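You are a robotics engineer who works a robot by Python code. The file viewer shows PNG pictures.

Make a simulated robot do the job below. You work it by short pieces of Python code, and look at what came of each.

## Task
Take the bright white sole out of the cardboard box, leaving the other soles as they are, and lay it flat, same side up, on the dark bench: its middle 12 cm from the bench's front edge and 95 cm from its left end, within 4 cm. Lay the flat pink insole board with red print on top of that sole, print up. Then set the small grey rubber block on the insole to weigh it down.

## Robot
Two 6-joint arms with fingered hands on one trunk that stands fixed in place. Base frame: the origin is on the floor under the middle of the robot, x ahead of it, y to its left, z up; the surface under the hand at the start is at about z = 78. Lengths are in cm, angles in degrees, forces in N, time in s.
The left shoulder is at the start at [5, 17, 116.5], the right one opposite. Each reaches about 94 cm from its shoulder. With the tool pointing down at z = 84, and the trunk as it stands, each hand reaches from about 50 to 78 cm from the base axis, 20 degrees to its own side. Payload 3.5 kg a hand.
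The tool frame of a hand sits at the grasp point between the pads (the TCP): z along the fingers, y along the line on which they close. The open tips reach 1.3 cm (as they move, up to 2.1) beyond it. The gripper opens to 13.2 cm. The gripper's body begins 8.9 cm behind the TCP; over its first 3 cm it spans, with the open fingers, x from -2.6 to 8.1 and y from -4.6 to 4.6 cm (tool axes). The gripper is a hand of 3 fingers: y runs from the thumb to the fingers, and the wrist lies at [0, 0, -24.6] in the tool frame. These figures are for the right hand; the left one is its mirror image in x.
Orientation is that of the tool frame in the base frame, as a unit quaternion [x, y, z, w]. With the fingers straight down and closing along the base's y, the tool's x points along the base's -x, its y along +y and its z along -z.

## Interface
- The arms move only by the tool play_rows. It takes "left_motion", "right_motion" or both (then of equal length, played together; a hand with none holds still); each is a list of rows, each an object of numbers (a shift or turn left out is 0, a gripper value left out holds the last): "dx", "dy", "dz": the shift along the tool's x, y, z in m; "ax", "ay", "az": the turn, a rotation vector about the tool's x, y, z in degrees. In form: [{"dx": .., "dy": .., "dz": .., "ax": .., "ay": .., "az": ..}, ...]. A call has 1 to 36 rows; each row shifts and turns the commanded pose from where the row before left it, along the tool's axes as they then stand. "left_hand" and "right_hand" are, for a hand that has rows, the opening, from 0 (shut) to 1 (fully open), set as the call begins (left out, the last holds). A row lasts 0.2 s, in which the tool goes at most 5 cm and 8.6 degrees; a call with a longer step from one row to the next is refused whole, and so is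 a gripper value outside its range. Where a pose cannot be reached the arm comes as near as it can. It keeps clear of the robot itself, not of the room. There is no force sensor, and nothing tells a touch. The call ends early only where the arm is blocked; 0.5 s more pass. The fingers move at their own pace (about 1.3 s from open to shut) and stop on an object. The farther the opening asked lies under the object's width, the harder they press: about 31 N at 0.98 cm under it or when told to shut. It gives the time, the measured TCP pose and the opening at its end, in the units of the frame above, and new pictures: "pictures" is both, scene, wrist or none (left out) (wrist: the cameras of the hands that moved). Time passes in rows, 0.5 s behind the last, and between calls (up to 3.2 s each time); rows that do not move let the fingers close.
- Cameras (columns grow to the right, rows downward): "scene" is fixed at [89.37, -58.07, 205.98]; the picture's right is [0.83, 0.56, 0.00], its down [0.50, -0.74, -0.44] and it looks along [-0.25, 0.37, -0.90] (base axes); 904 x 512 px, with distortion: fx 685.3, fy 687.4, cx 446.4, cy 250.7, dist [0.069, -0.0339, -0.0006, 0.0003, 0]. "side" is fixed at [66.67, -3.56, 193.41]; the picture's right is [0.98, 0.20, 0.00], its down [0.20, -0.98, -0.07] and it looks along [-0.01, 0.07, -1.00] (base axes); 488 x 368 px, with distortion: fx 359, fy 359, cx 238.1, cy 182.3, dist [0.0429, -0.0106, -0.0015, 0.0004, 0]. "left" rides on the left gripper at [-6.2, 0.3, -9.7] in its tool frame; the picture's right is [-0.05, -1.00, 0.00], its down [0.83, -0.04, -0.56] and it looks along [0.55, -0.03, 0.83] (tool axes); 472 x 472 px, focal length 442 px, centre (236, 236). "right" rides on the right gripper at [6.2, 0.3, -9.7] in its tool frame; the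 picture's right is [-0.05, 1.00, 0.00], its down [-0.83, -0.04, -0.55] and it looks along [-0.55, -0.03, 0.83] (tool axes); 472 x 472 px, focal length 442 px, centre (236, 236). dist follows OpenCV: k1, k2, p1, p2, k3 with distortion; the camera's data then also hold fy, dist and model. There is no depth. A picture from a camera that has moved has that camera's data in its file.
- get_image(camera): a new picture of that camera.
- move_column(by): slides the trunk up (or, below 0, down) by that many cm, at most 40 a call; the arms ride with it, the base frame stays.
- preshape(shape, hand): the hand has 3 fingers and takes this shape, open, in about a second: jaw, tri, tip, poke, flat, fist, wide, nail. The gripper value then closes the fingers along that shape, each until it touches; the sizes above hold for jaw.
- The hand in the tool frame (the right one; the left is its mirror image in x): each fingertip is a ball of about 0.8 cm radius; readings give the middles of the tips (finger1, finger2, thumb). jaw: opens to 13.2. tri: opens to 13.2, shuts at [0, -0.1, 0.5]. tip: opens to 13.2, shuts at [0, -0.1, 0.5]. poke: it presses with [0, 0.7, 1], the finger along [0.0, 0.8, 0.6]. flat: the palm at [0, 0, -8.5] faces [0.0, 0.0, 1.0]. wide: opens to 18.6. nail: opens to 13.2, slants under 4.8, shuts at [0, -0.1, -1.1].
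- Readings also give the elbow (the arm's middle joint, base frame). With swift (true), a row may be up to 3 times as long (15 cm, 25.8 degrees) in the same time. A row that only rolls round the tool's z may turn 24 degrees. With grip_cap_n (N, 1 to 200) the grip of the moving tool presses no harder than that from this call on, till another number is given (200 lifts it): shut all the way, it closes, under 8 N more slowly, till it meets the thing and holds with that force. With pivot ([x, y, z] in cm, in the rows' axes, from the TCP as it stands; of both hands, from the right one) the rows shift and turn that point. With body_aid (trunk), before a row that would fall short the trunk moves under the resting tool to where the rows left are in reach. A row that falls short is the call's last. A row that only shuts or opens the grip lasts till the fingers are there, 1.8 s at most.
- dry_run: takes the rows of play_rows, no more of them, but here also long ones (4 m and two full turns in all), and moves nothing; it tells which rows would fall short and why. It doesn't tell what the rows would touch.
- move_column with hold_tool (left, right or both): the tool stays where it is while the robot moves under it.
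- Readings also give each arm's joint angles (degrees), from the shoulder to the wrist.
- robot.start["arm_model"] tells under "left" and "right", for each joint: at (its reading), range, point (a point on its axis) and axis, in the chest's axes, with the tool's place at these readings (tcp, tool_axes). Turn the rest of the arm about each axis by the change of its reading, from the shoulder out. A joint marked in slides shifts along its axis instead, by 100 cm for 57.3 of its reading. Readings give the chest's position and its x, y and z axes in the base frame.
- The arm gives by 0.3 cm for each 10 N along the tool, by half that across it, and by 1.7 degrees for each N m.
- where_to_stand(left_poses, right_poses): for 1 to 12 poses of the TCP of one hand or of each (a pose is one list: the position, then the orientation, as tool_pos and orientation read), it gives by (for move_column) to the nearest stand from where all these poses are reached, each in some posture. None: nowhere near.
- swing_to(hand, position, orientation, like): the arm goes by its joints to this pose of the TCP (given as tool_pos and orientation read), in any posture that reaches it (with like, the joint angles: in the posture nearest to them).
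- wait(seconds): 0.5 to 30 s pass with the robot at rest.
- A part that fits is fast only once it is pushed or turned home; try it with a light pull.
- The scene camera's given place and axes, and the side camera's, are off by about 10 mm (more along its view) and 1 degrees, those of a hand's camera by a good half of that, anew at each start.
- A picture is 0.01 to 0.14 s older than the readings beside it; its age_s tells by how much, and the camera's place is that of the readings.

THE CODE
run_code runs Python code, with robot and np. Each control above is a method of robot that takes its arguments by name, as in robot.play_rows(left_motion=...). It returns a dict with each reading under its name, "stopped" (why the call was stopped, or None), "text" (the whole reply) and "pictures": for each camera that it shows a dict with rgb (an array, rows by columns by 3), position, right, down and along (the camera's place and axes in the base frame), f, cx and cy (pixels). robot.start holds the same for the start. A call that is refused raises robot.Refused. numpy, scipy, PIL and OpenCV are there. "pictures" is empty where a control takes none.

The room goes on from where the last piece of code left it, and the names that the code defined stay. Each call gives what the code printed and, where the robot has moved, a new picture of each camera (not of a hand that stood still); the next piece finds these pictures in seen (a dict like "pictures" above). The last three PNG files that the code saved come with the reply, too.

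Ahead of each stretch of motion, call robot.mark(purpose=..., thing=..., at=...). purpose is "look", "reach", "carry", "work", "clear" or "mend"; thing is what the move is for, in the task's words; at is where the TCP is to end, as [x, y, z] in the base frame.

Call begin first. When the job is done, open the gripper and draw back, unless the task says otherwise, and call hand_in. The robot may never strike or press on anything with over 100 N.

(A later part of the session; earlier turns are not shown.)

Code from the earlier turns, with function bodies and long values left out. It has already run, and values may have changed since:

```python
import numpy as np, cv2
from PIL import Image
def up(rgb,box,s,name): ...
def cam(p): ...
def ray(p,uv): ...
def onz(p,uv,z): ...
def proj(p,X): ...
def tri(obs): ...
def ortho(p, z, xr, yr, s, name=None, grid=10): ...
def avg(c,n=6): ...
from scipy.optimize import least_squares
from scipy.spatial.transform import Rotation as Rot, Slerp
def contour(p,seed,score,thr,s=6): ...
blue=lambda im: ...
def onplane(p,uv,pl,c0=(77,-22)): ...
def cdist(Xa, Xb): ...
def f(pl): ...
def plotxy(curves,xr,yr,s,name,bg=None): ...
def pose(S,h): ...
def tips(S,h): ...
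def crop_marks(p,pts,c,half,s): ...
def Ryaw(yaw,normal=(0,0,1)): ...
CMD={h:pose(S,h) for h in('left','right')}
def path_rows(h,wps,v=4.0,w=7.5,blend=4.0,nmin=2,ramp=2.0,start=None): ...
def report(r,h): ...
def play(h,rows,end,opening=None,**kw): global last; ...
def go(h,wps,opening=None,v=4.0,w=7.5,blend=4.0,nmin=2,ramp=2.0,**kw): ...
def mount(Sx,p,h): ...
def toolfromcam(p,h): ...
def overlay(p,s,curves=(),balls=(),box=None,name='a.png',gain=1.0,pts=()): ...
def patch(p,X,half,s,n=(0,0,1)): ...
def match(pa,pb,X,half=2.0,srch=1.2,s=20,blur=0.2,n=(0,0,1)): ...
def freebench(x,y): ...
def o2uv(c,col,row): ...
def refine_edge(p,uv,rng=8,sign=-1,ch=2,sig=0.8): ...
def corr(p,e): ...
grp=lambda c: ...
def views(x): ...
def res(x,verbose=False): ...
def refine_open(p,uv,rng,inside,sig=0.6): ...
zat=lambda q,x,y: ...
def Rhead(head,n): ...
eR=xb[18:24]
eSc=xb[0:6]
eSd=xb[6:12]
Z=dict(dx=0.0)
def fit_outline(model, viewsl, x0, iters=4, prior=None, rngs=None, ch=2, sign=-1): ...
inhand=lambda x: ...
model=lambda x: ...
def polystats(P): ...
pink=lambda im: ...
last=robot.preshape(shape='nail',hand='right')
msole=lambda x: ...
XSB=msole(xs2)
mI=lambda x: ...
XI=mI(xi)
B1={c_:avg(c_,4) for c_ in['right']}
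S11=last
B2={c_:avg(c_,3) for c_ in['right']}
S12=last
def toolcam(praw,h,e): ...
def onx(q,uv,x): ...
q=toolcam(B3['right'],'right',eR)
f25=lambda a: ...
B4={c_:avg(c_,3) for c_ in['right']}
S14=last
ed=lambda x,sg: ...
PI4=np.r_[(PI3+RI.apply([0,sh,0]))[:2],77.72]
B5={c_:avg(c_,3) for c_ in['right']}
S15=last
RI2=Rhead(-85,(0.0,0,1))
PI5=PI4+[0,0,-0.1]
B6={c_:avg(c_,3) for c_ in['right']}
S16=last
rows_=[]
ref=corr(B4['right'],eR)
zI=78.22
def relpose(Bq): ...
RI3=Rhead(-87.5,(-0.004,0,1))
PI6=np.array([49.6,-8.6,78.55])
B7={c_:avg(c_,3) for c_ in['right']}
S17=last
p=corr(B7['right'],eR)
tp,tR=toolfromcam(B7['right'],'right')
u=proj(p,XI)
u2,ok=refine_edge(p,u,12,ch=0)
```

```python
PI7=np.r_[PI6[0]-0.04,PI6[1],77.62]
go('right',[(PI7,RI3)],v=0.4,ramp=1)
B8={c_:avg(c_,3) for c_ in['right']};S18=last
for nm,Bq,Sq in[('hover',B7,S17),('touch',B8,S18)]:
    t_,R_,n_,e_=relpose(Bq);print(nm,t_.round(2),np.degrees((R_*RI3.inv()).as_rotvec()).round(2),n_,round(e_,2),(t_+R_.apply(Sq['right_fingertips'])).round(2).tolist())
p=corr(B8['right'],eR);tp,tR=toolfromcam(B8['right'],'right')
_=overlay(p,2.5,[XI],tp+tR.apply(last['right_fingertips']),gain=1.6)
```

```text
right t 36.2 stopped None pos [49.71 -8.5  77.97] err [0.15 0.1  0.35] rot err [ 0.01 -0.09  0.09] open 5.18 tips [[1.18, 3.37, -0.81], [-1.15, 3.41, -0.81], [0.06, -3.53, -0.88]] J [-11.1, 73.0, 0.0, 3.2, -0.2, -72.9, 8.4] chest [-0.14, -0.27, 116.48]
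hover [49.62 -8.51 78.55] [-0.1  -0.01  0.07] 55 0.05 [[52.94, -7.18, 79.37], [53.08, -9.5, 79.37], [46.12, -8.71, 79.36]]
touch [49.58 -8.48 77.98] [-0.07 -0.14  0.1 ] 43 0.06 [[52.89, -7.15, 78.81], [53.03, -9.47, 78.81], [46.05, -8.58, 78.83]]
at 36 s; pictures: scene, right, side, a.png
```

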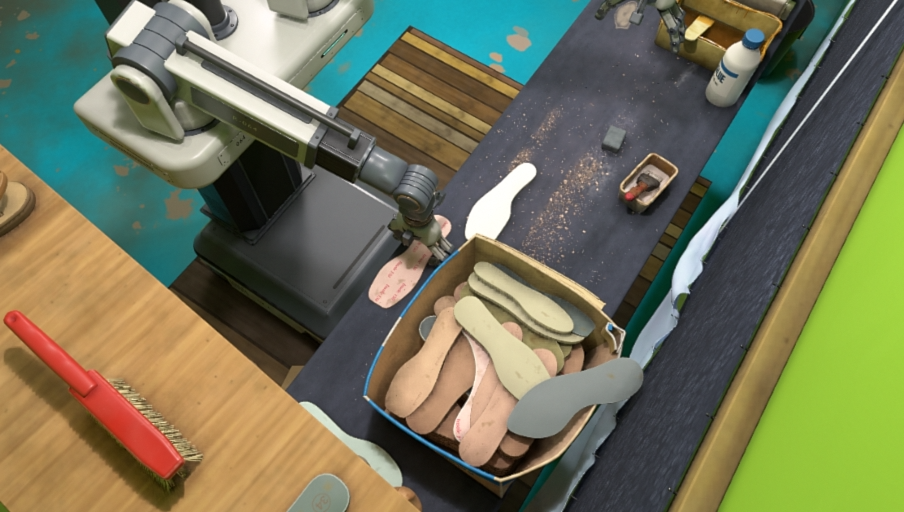

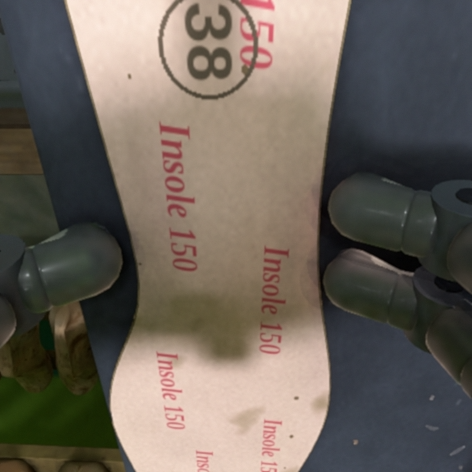

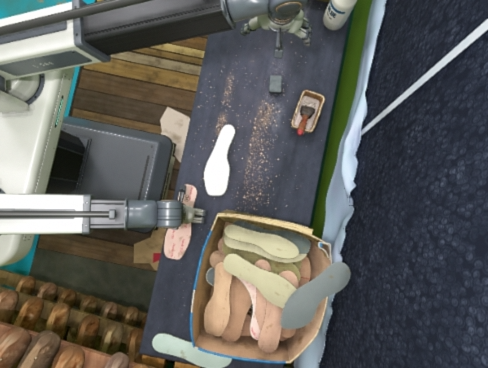

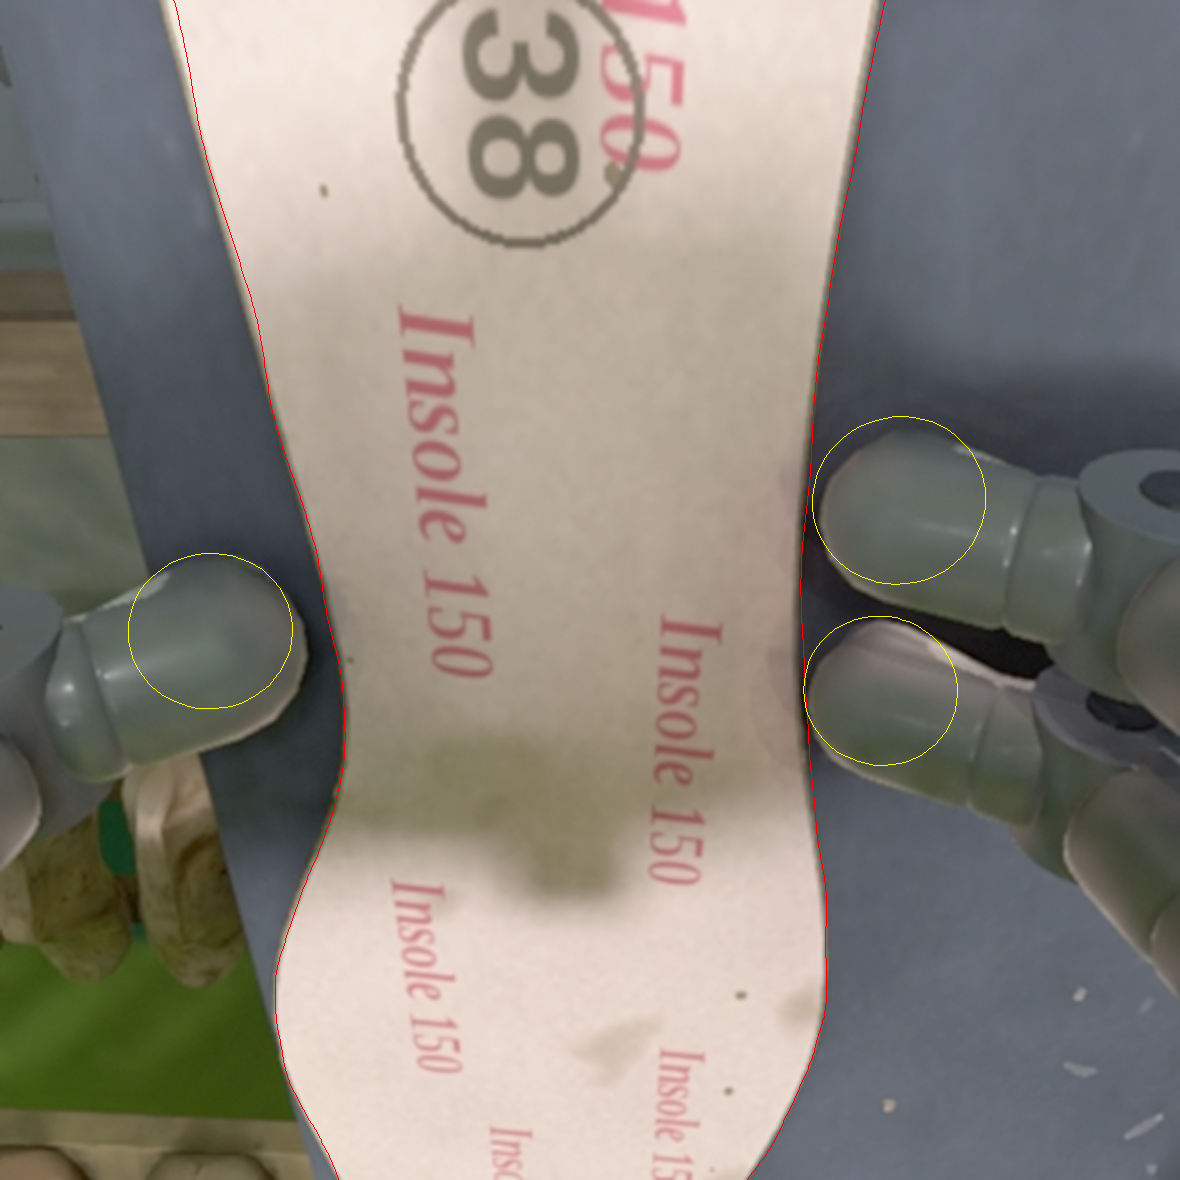

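```python
RI4=Rhead(-87.5,(-0.016,0,1));PI8=PI7+[0,0,-0.2]
go('right',[(PI8,RI4)],nmin=1,ramp=1)
play('right',[Z]*4,CMD['right'],opening=0.0,grip_cap_n=5)
B9={c_:avg(c_,3) for c_ in['right']};S19=last
p=corr(B9['right'],eR);tp,tR=toolfromcam(B9['right'],'right');print(tp.round(2),(tp+tR.apply(last['right_fingertips'])).round(2))
_=overlay(p,2.5,[XI],tp+tR.apply(last['right_fingertips']),gain=1.6)
Image.fromarray(np.hstack([overlay(B9['right'],6,box=(50,180,180,320),name=None,gain=2.0),overlay(B9['right'],6,box=(285,170,415,310),name=None,gain=2.0)])).save('b.png')
```

```text
right t 36.7 stopped None pos [49.69 -8.5  78.  ] err [0.13 0.1  0.58] rot err [-0.21 -0.47  0.17] open 5.22 tips [[1.18, 3.37, -0.81], [-1.26, 3.44, -0.69], [-0.02, -3.42, -0.98]] J [-11.2, 72.9, 0.0, 3.0, -0.5, -71.8, 8.6] chest [-0.18, -0.26, 116.48]
right t 37.9 stopped None pos [49.66 -8.44 77.57] err [0.1  0.16 0.15] rot err [-0.06  0.02  0.25] open 4.79 tips [[1.16, 3.17, -1.11], [-1.17, 3.26, -1.13], [-0.06, -3.35, -1.14]] J [-11.2, 72.6, 0.0, 3.1, -0.4, -71.9, 8.6] chest [-0.13, -0.26, 116.46]
[49.55 -8.46 77.76] [[52.64 -7.15 78.92]
 [52.84 -9.47 78.95]
 [46.18 -8.67 78.84]]
at 38 s; pictures: scene, right, side, a.png, b.png
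```

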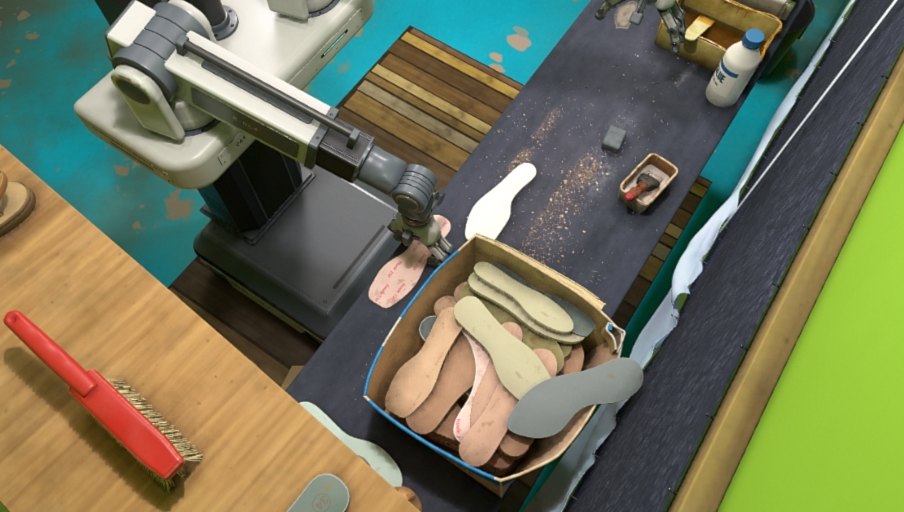

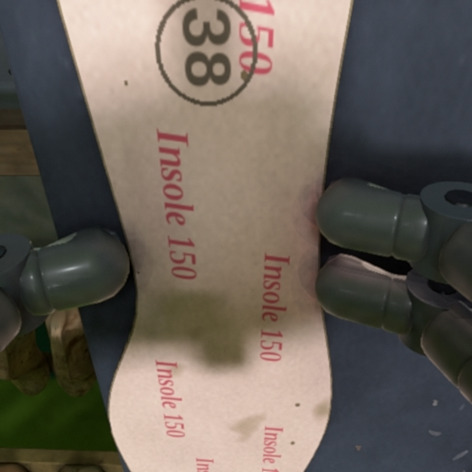

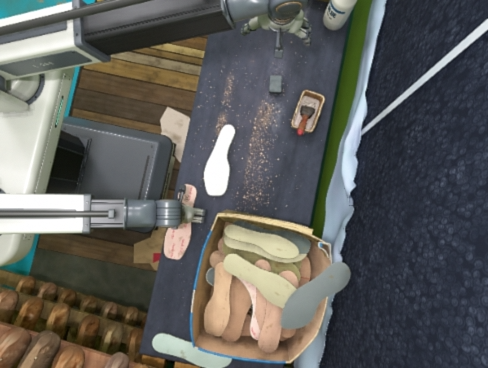

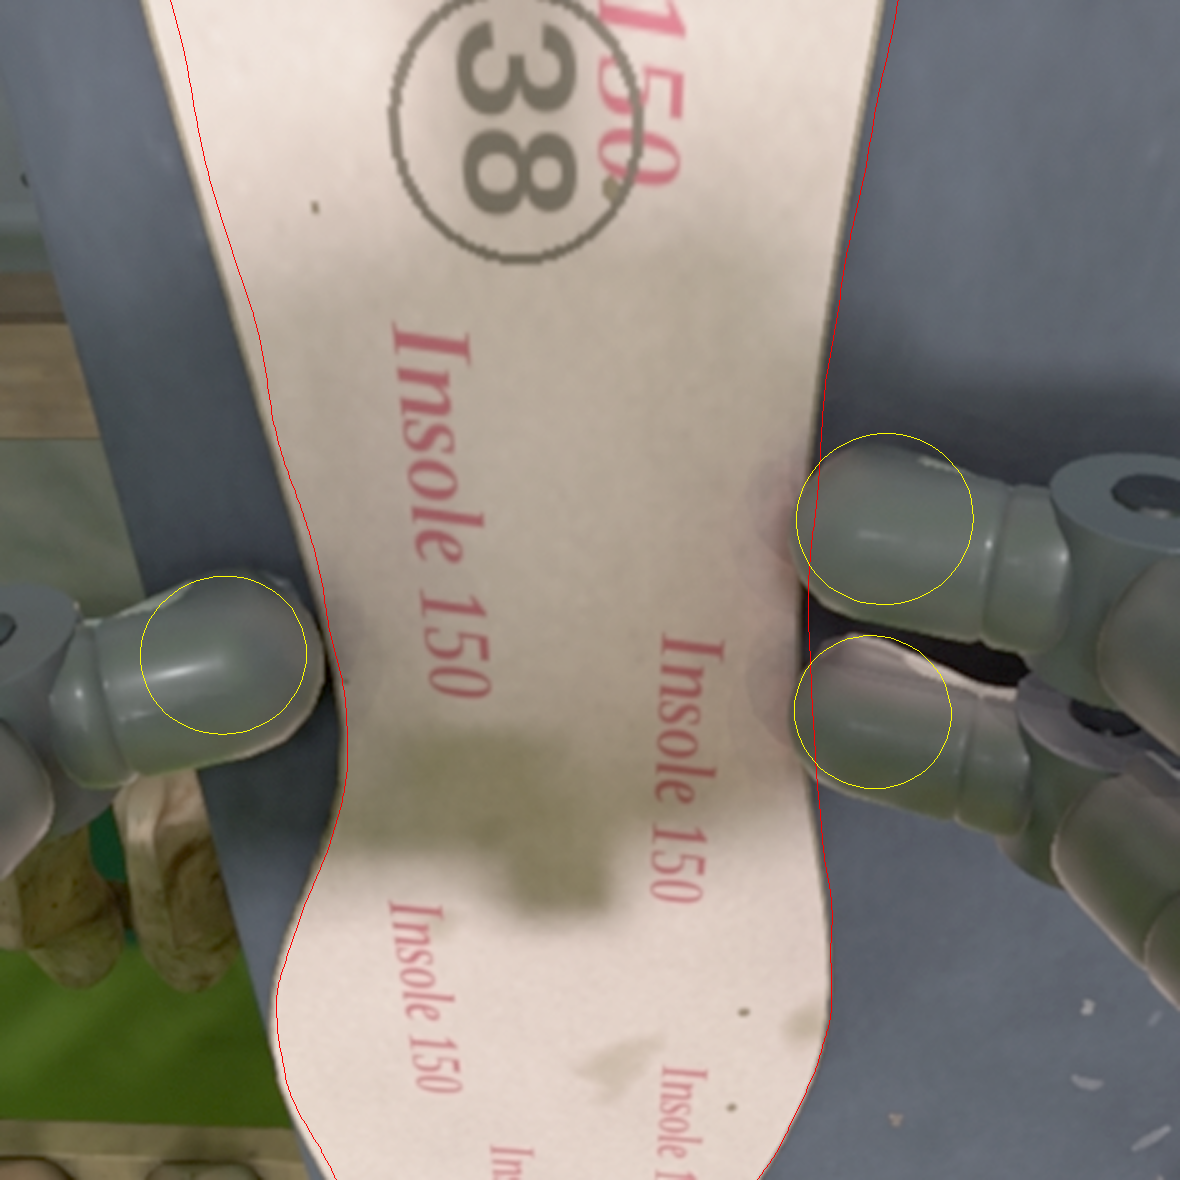

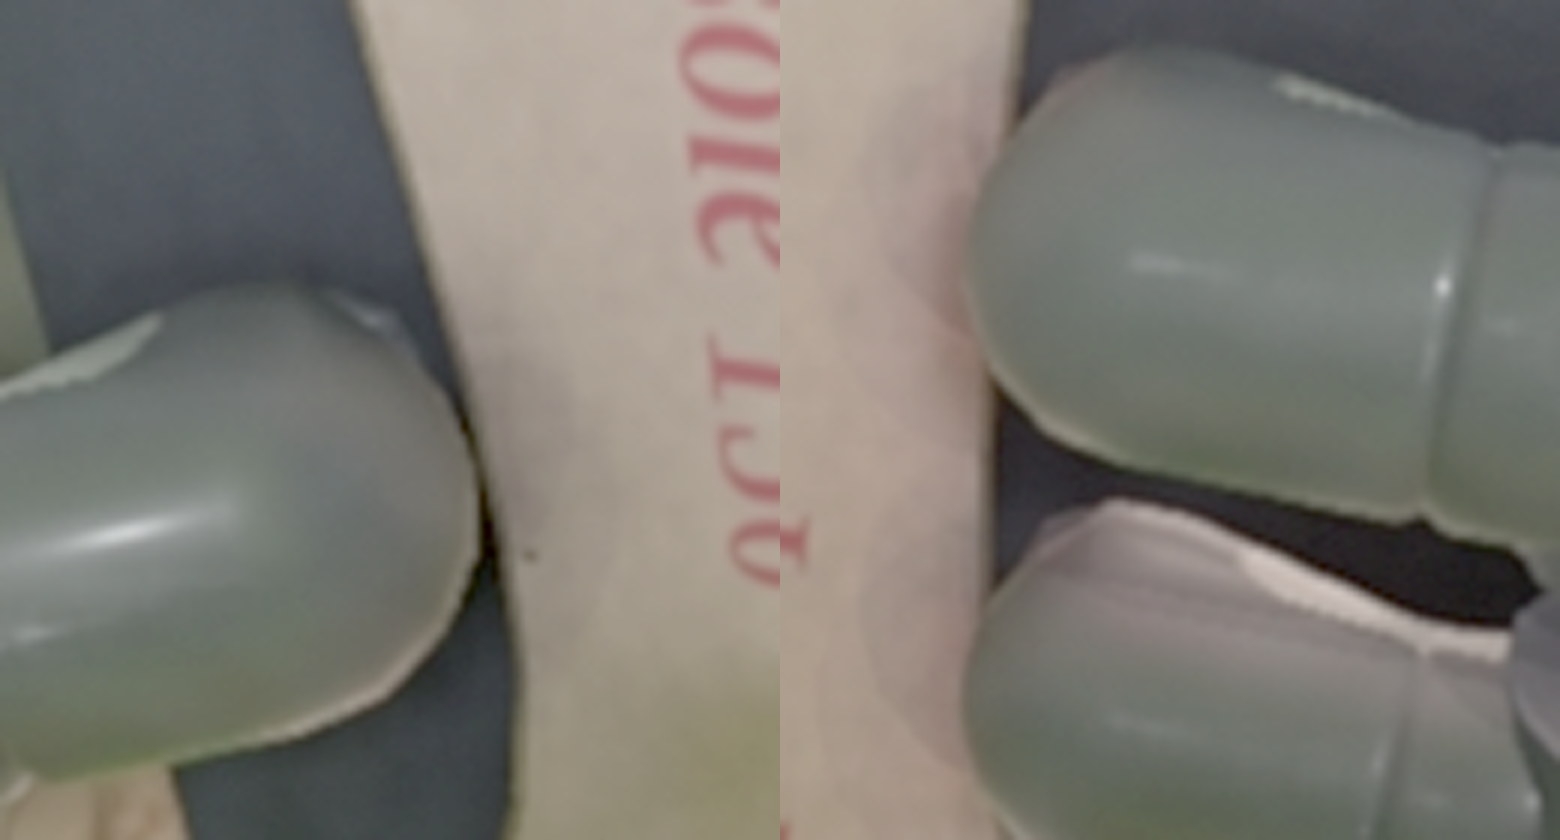

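```python
robot.mark(purpose='carry',thing='pink insole board',at=[57.3,13,79.0])
go('right',[(np.r_[PI8[:2],81.6],RI4)],v=0.8,ramp=1.6)
C0={c_:avg(c_,3) for c_ in['right','scene','side']};S20=last
Image.fromarray(np.hstack([overlay(B9['right'],1.8,name=None,gain=1.5),overlay(C0['right'],1.8,name=None,gain=1.5)])).save('a.png')
```

```text
right t 39.7 stopped None pos [49.64 -8.33 81.57] err [ 0.08  0.27 -0.03] rot err [-0.14 -0.22  0.25] open 4.83 tips [[1.16, 3.17, -1.11], [-1.22, 3.22, -0.91], [0.03, -3.25, -1.19]] J [-11.3, 77.2, 0.0, 2.5, -0.5, -76.2, 8.7] chest [-0.16, -0.25, 116.48]
at 40 s; pictures: scene, right, side, a.png
```

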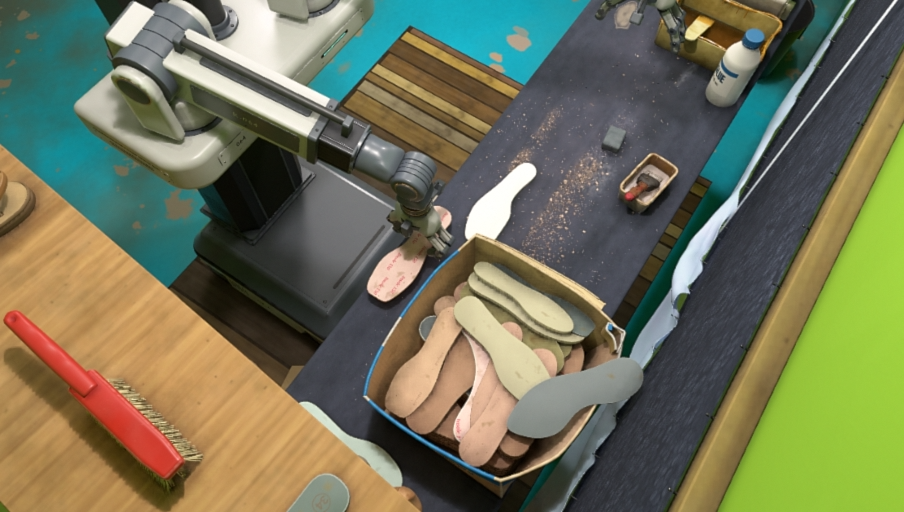

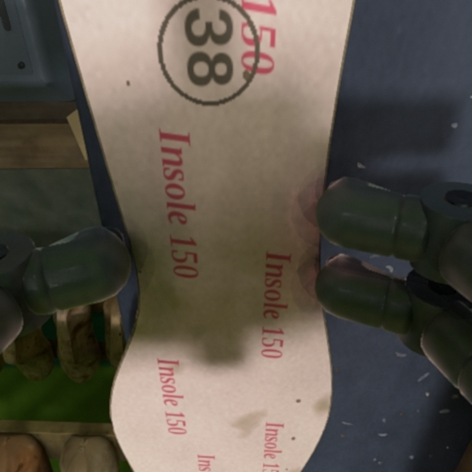

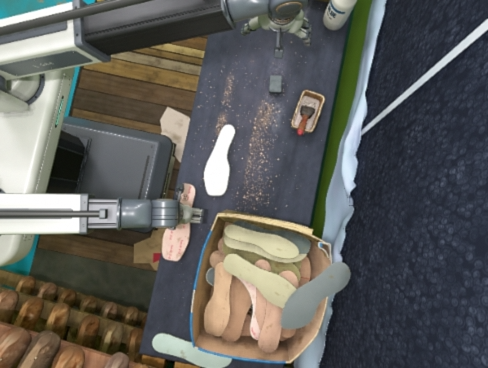

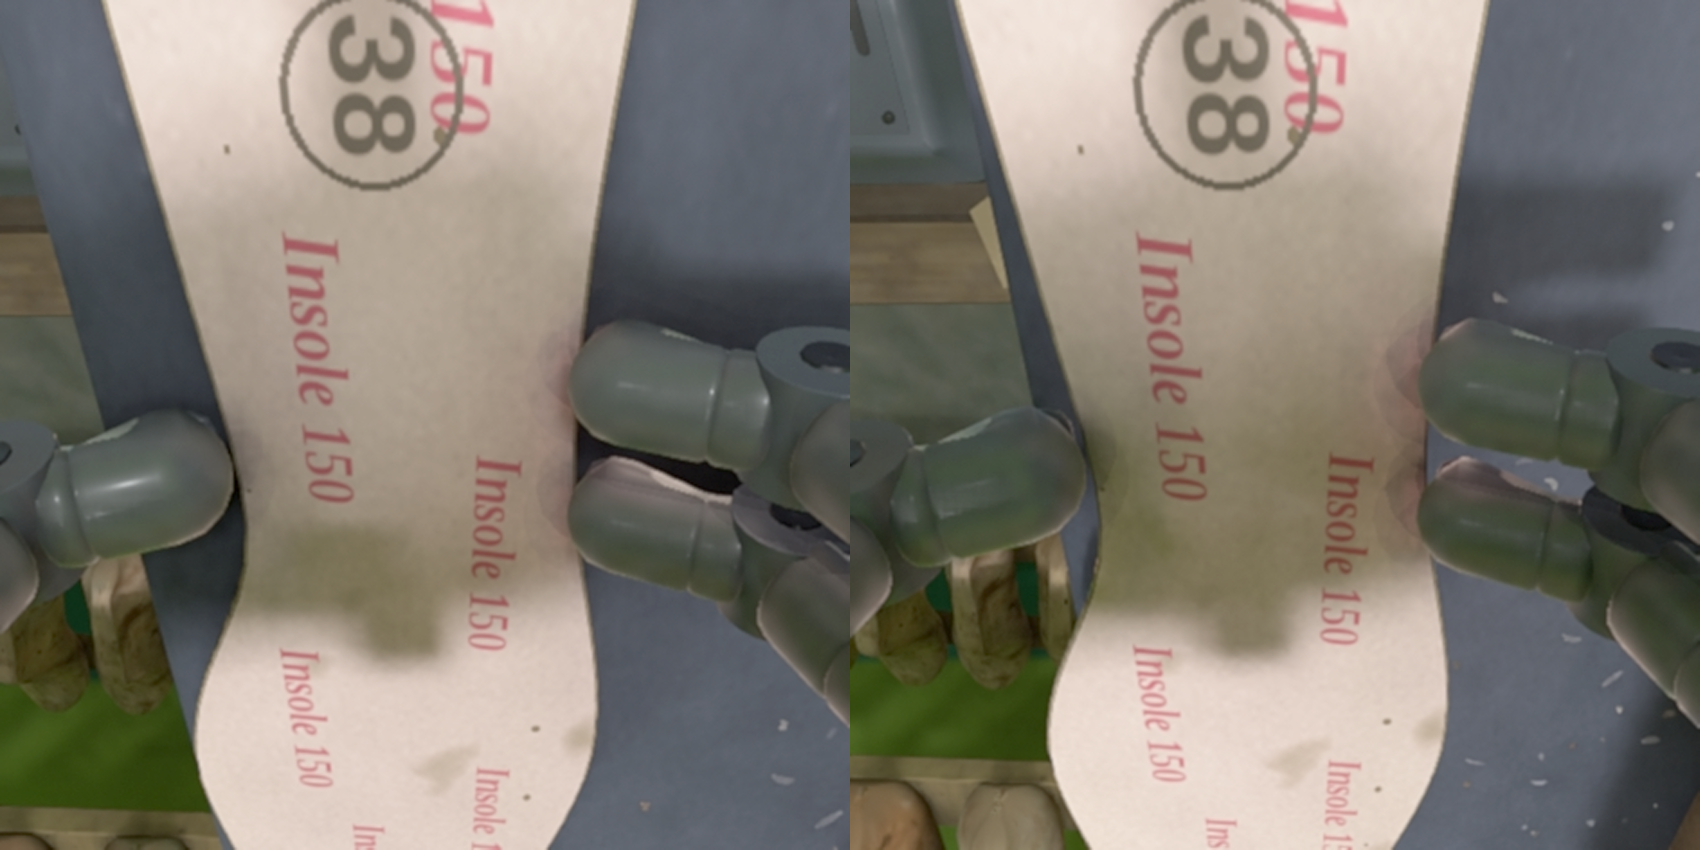

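```python
p=corr(C0['right'],eR);pS=corr(C0['scene'],eSc);pD=corr(C0['side'],eSd);tp,tR=toolfromcam(C0['right'],'right')
tg,Rg=toolfromcam(B9['right'],'right');XIT0=Rg.inv().apply(XI-tg)
inI=lambda x:Rot.from_rotvec(np.radians(x[3:6])).apply(XIT0)+x[:3]
mI2=lambda x:tp+tR.apply(inI(x))
xh=fit_outline(mI2,[(p,lambda u:~((u[:,1]>175)&(u[:,1]<320))&~((u[:,0]<200)&(u[:,1]>320)),1,10),(pS,lambda u:((u[:,1]<228)&(u[:,0]>440))|((u[:,1]>262)&(u[:,0]<415)),1,3),(pD,lambda u:(u[:,1]<198)|(u[:,1]>236),0.7,2)],[0,0,0,0,0,0],prior=np.array([.5,.5,.5,3,3,3.]),ch=0)
XIT=inI(xh);u_,s_,vt=np.linalg.svd(XIT-XIT.mean(0));nIT=vt[2]*np.sign(vt[2][2]);print('normal in tool',nIT,'z range',XIT[:,2].min(),XIT[:,2].max())
# sole again
c1=XSB.mean(0);mS=lambda x:Rot.from_euler('z',x[2],degrees=True).apply(XSB-c1)+c1+[x[0],x[1],0]
x_=fit_outline(mS,[(pS,lambda u:u[:,1]<230,1,3),(pD,lambda u:u[:,1]>0,1,3)],[0,0,0]);
# level the insole, then best overlap
Rl=Rot.align_vectors([[0,0,-1.]],[tR.apply(nIT)])[0]*tR
XL=Rl.apply(XIT);print('levelled z',XL[:,2].min(),XL[:,2].max())
def ras(P):
    im=np.zeros((300,700),np.uint8);cv2.fillPoly(im,[(np.c_[(28-P[:,1])*20,(65-P[:,0])*20]*16).round().astype(np.int32)],1,shift=4);return im
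ms=ras(XSB);best=[]
for a in np.arange(-6,8,1.):
    Xr=Rot.from_euler('z',a,degrees=True).apply(XL)
    for x in np.arange(56.2,58,0.15):
        for y in np.arange(12.4,14,0.2): best.append(((ras(Xr+[x,y,0])&ms).sum()/400,a,x,y))
best.sort(reverse=True);print(np.round(best[:4],2))
_,a,x,y=best[0];RQ=Rot.from_euler('z',a,degrees=True)*Rl;Q=np.array([x,y,0])
Xq=RQ.apply(XIT)+Q;tq=RQ.apply(last['right_fingertips'])+Q
circ=[t+0.8*np.c_[np.cos(np.linspace(0,6.28,30)),np.sin(np.linspace(0,6.28,30)),np.zeros(30)] for t in tq]
plotxy([XSB,Xq]+circ,(50,64),(-4,26),36,'a.png')
Image.fromarray(np.hstack([overlay(p,1.6,[mI2(xh)],name=None)[:750],overlay(pS,5,[mI2(xh),XSB],box=(350,160,550,310),name=None)])).save('b.png')
```

```text
fit [ 0.14 -0.07 -0.04 -0.1   0.52 -0.31] med res 0.21
normal in tool [ 0.01447349 -0.01579291  0.99977052] z range -0.6888158432501158 -0.3108726367545768
fit [ 0.2   0.01 -0.36] med res 0.1
levelled z 0.5365719772133812 0.5365719772133816
[[126.43   1.    57.4   13.4 ]
 [126.32   1.    57.4   13.2 ]
 [126.27   1.    57.4   13.6 ]
 [126.24   2.    57.4   13.4 ]]
at 40 s; pictures: a.png, b.png
```

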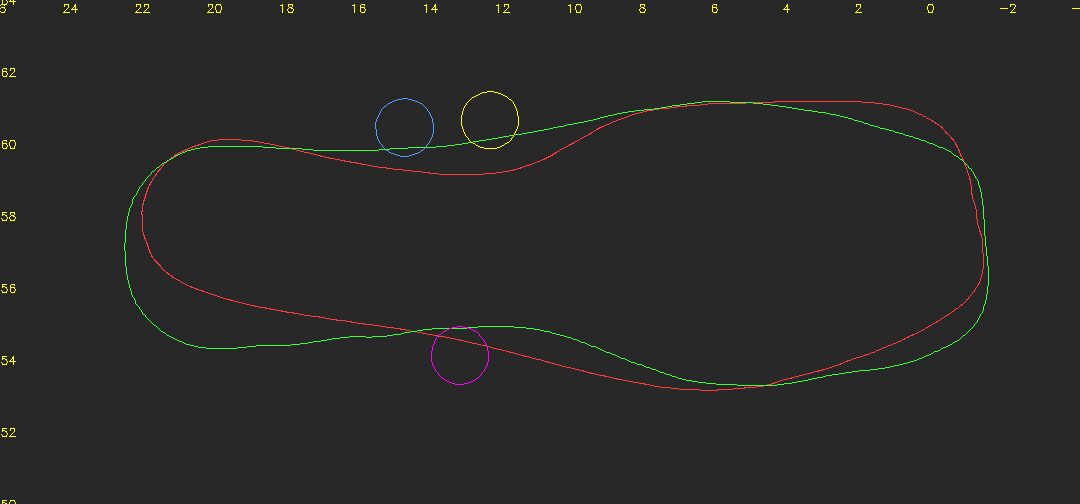

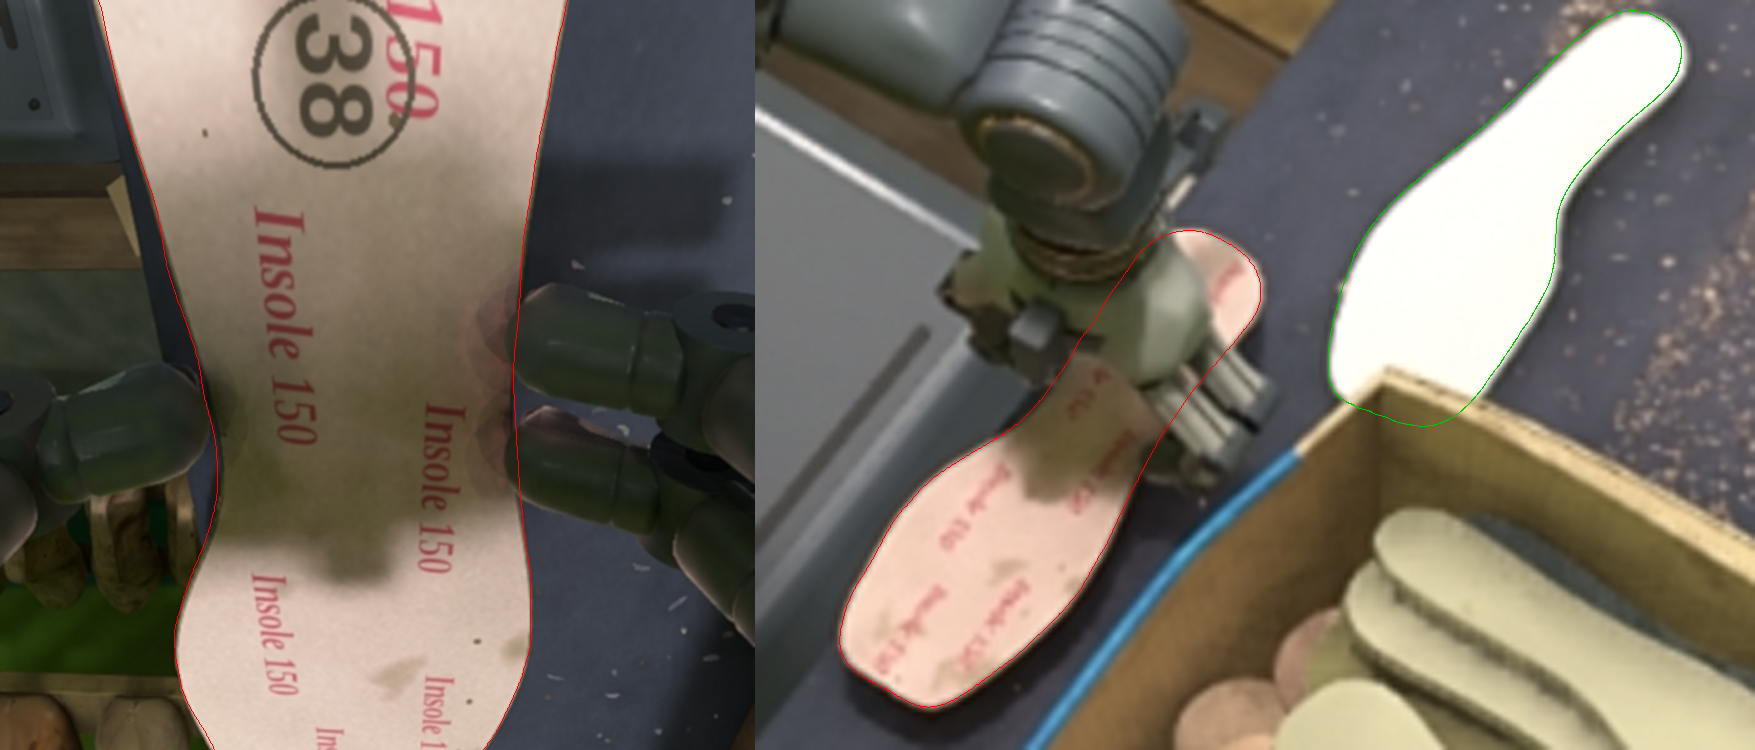

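```python
RQ=Rot.from_euler('z',0.3,degrees=True)*Rl*(tR.inv()*CMD['right'][1]);Q=np.array([57.3,13.2,78.97])
rows,end,PP=path_rows('right',[(np.r_[Q[:2],82.2],RQ),(Q+[0,0,1.2],RQ)],v=2.6,blend=3,ramp=2.5)
r2,end2,PP2=path_rows('right',[(Q,RQ)],v=0.55,start=end,ramp=1)
print(np.vstack([PP,PP2]).round(1))
robot.mark(purpose='carry',thing='pink insole board',at=Q.round(1).tolist())
play('right',rows+r2,end2)
C1={c_:avg(c_,3) for c_ in['right','scene','side']};S21=last
p=corr(C1['right'],eR);tp,tR=toolfromcam(C1['right'],'right');print(tp.round(2))
_=overlay(p,2.5,[tp+tR.apply(XIT),mS(x_)],gain=1.3)
```

```text
[[49.8 -7.9 81.6]
 [50.4 -6.3 81.7]
 [51.2 -4.  81.7]
 [52.  -1.7 81.8]
 [52.8  0.7 81.9]
 [53.7  3.  81.9]
 [54.5  5.3 82. ]
 [55.3  7.6 82. ]
 [56.1  9.9 82.1]
 [57.  12.2 82.1]
 [57.3 13.2 80.9]
 [57.3 13.2 80.2]
 [57.3 13.2 79.8]
 [57.3 13.2 79.3]
 [57.3 13.2 79. ]]
right t 42.9 stopped None pos [57.32 13.36 78.92] err [ 0.02  0.16 -0.05] rot err [ 0.11  0.11 -0.13] open 4.83 tips [[1.16, 3.17, -1.11], [-1.22, 3.22, -0.91], [0.03, -3.25, -1.19]] J [-30.5, 78.0, 0.0, 11.4, -0.9, -77.8, 28.0] chest [-0.16, -0.22, 116.48]
[57.24 13.31 78.88]
at 43 s; pictures: scene, right, side, a.png
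```

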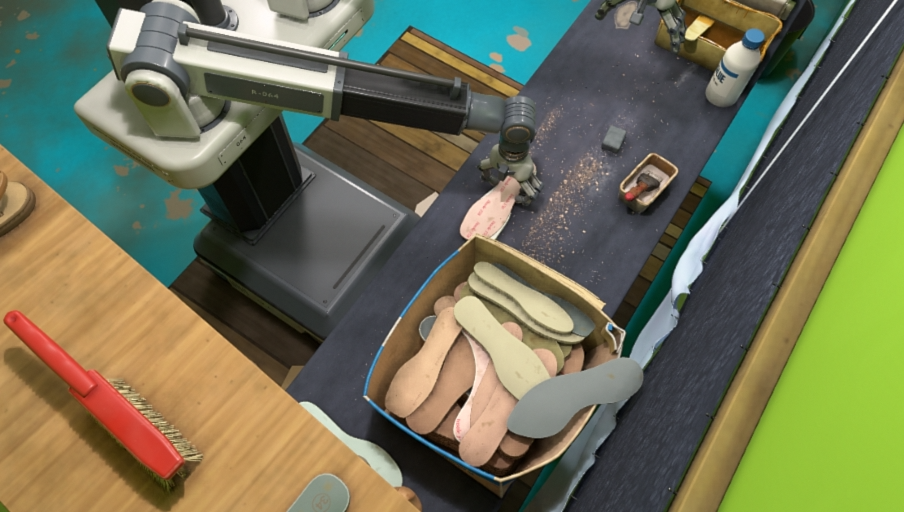

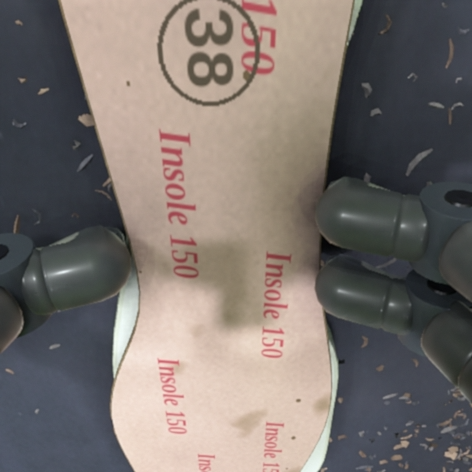

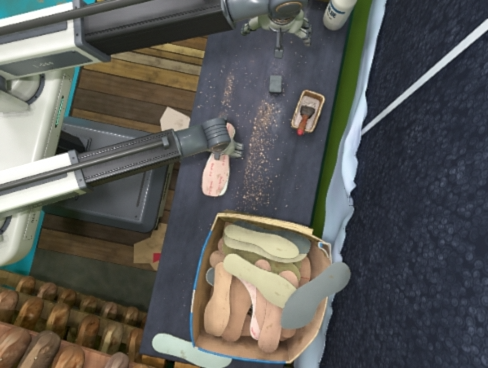

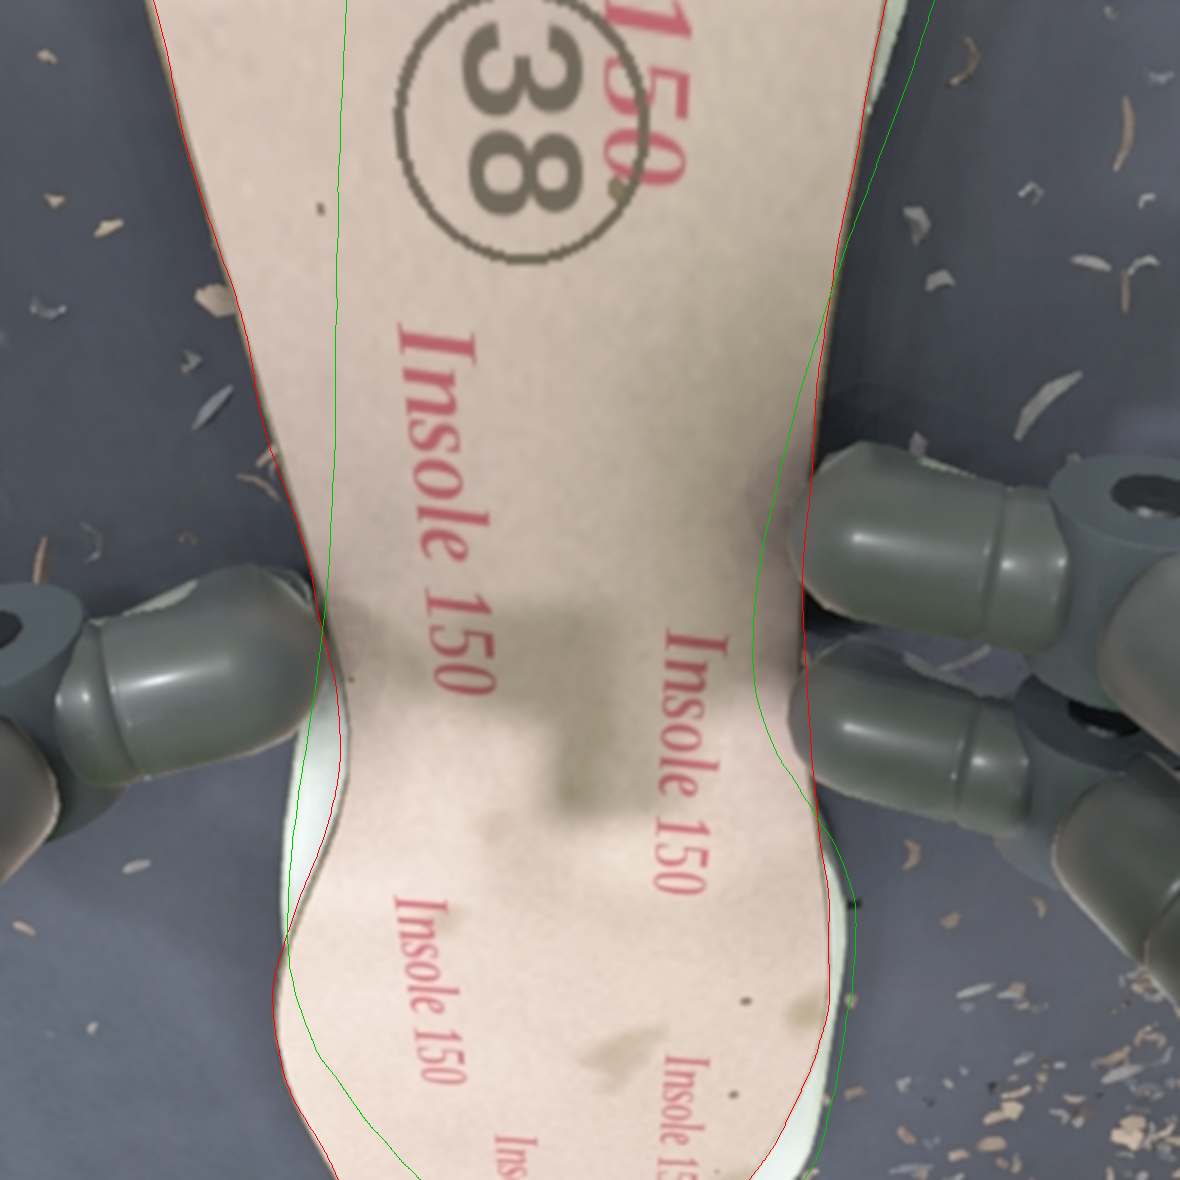

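```python
RB=np.array([51,-18,104.])
rows,end,PP=path_rows('right',[(Q+[0,0,6],RQ),(np.array([54,2,97.]),RQ),(RB,RQ)],v=3.8,blend=6,ramp=3)
print(PP.round(1));d=robot.dry_run(right_motion=rows)['text'];print(d)
if 'every row is in reach' in d:
    robot.mark(purpose='clear',thing='pink insole board',at=RB.tolist())
    play('right',[Z,Z]+rows,end,opening=5.8/13.2)
    C2={c_:avg(c_,4) for c_ in['scene','side']}
    pS=corr(C2['scene'],eSc);pD=corr(C2['side'],eSd)
    Image.fromarray(np.vstack([ortho(q_,79.35,(48,66),(-6,28),36,grid=2) for q_ in(pS,pD)])).save('a.png')
    Image.fromarray(np.hstack([overlay(pS,18,box=(593,118,635,160),name=None,gain=1.5),overlay(pD,27,box=(262,71,290,99),name=None,gain=1.5)])).save('b.png')
```

```text
[[ 57.3  13.2  79.8]
 [ 57.3  13.2  81.9]
 [ 57.1  12.6  85. ]
 [ 56.5  10.6  87.8]
 [ 55.8   8.2  90.3]
 [ 55.2   5.9  92.8]
 [ 54.5   3.6  95.3]
 [ 53.8   0.8  97.3]
 [ 53.3  -2.5  98.6]
 [ 52.8  -5.7  99.7]
 [ 52.3  -9.  100.9]
 [ 51.9 -12.3 102. ]
 [ 51.4 -15.3 103. ]
 [ 51.1 -17.2 103.7]
 [ 51.  -18.  104. ]]
every row is in reach
right fingertips at the last pose, as now bent (base frame): [[54.1, -16.5, 105.2], [54.3, -18.8, 105.1], [47.9, -18.0, 105.2]]
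right t 47.5 stopped None pos [ 50.89 -17.81 104.13] err [-0.11  0.19  0.13] rot err [ 0.36 -0.13 -0.05] open 5.78 tips [[1.26, 3.73, -0.43], [-1.19, 3.76, -0.49], [-0.09, -3.72, -0.54]] J [0.4, 104.9, 0.0, 3.1, -0.6, -104.2, -3.2] chest [-0.17, -0.27, 116.48]
at 48 s; pictures: scene, right, side, a.png, b.png
```

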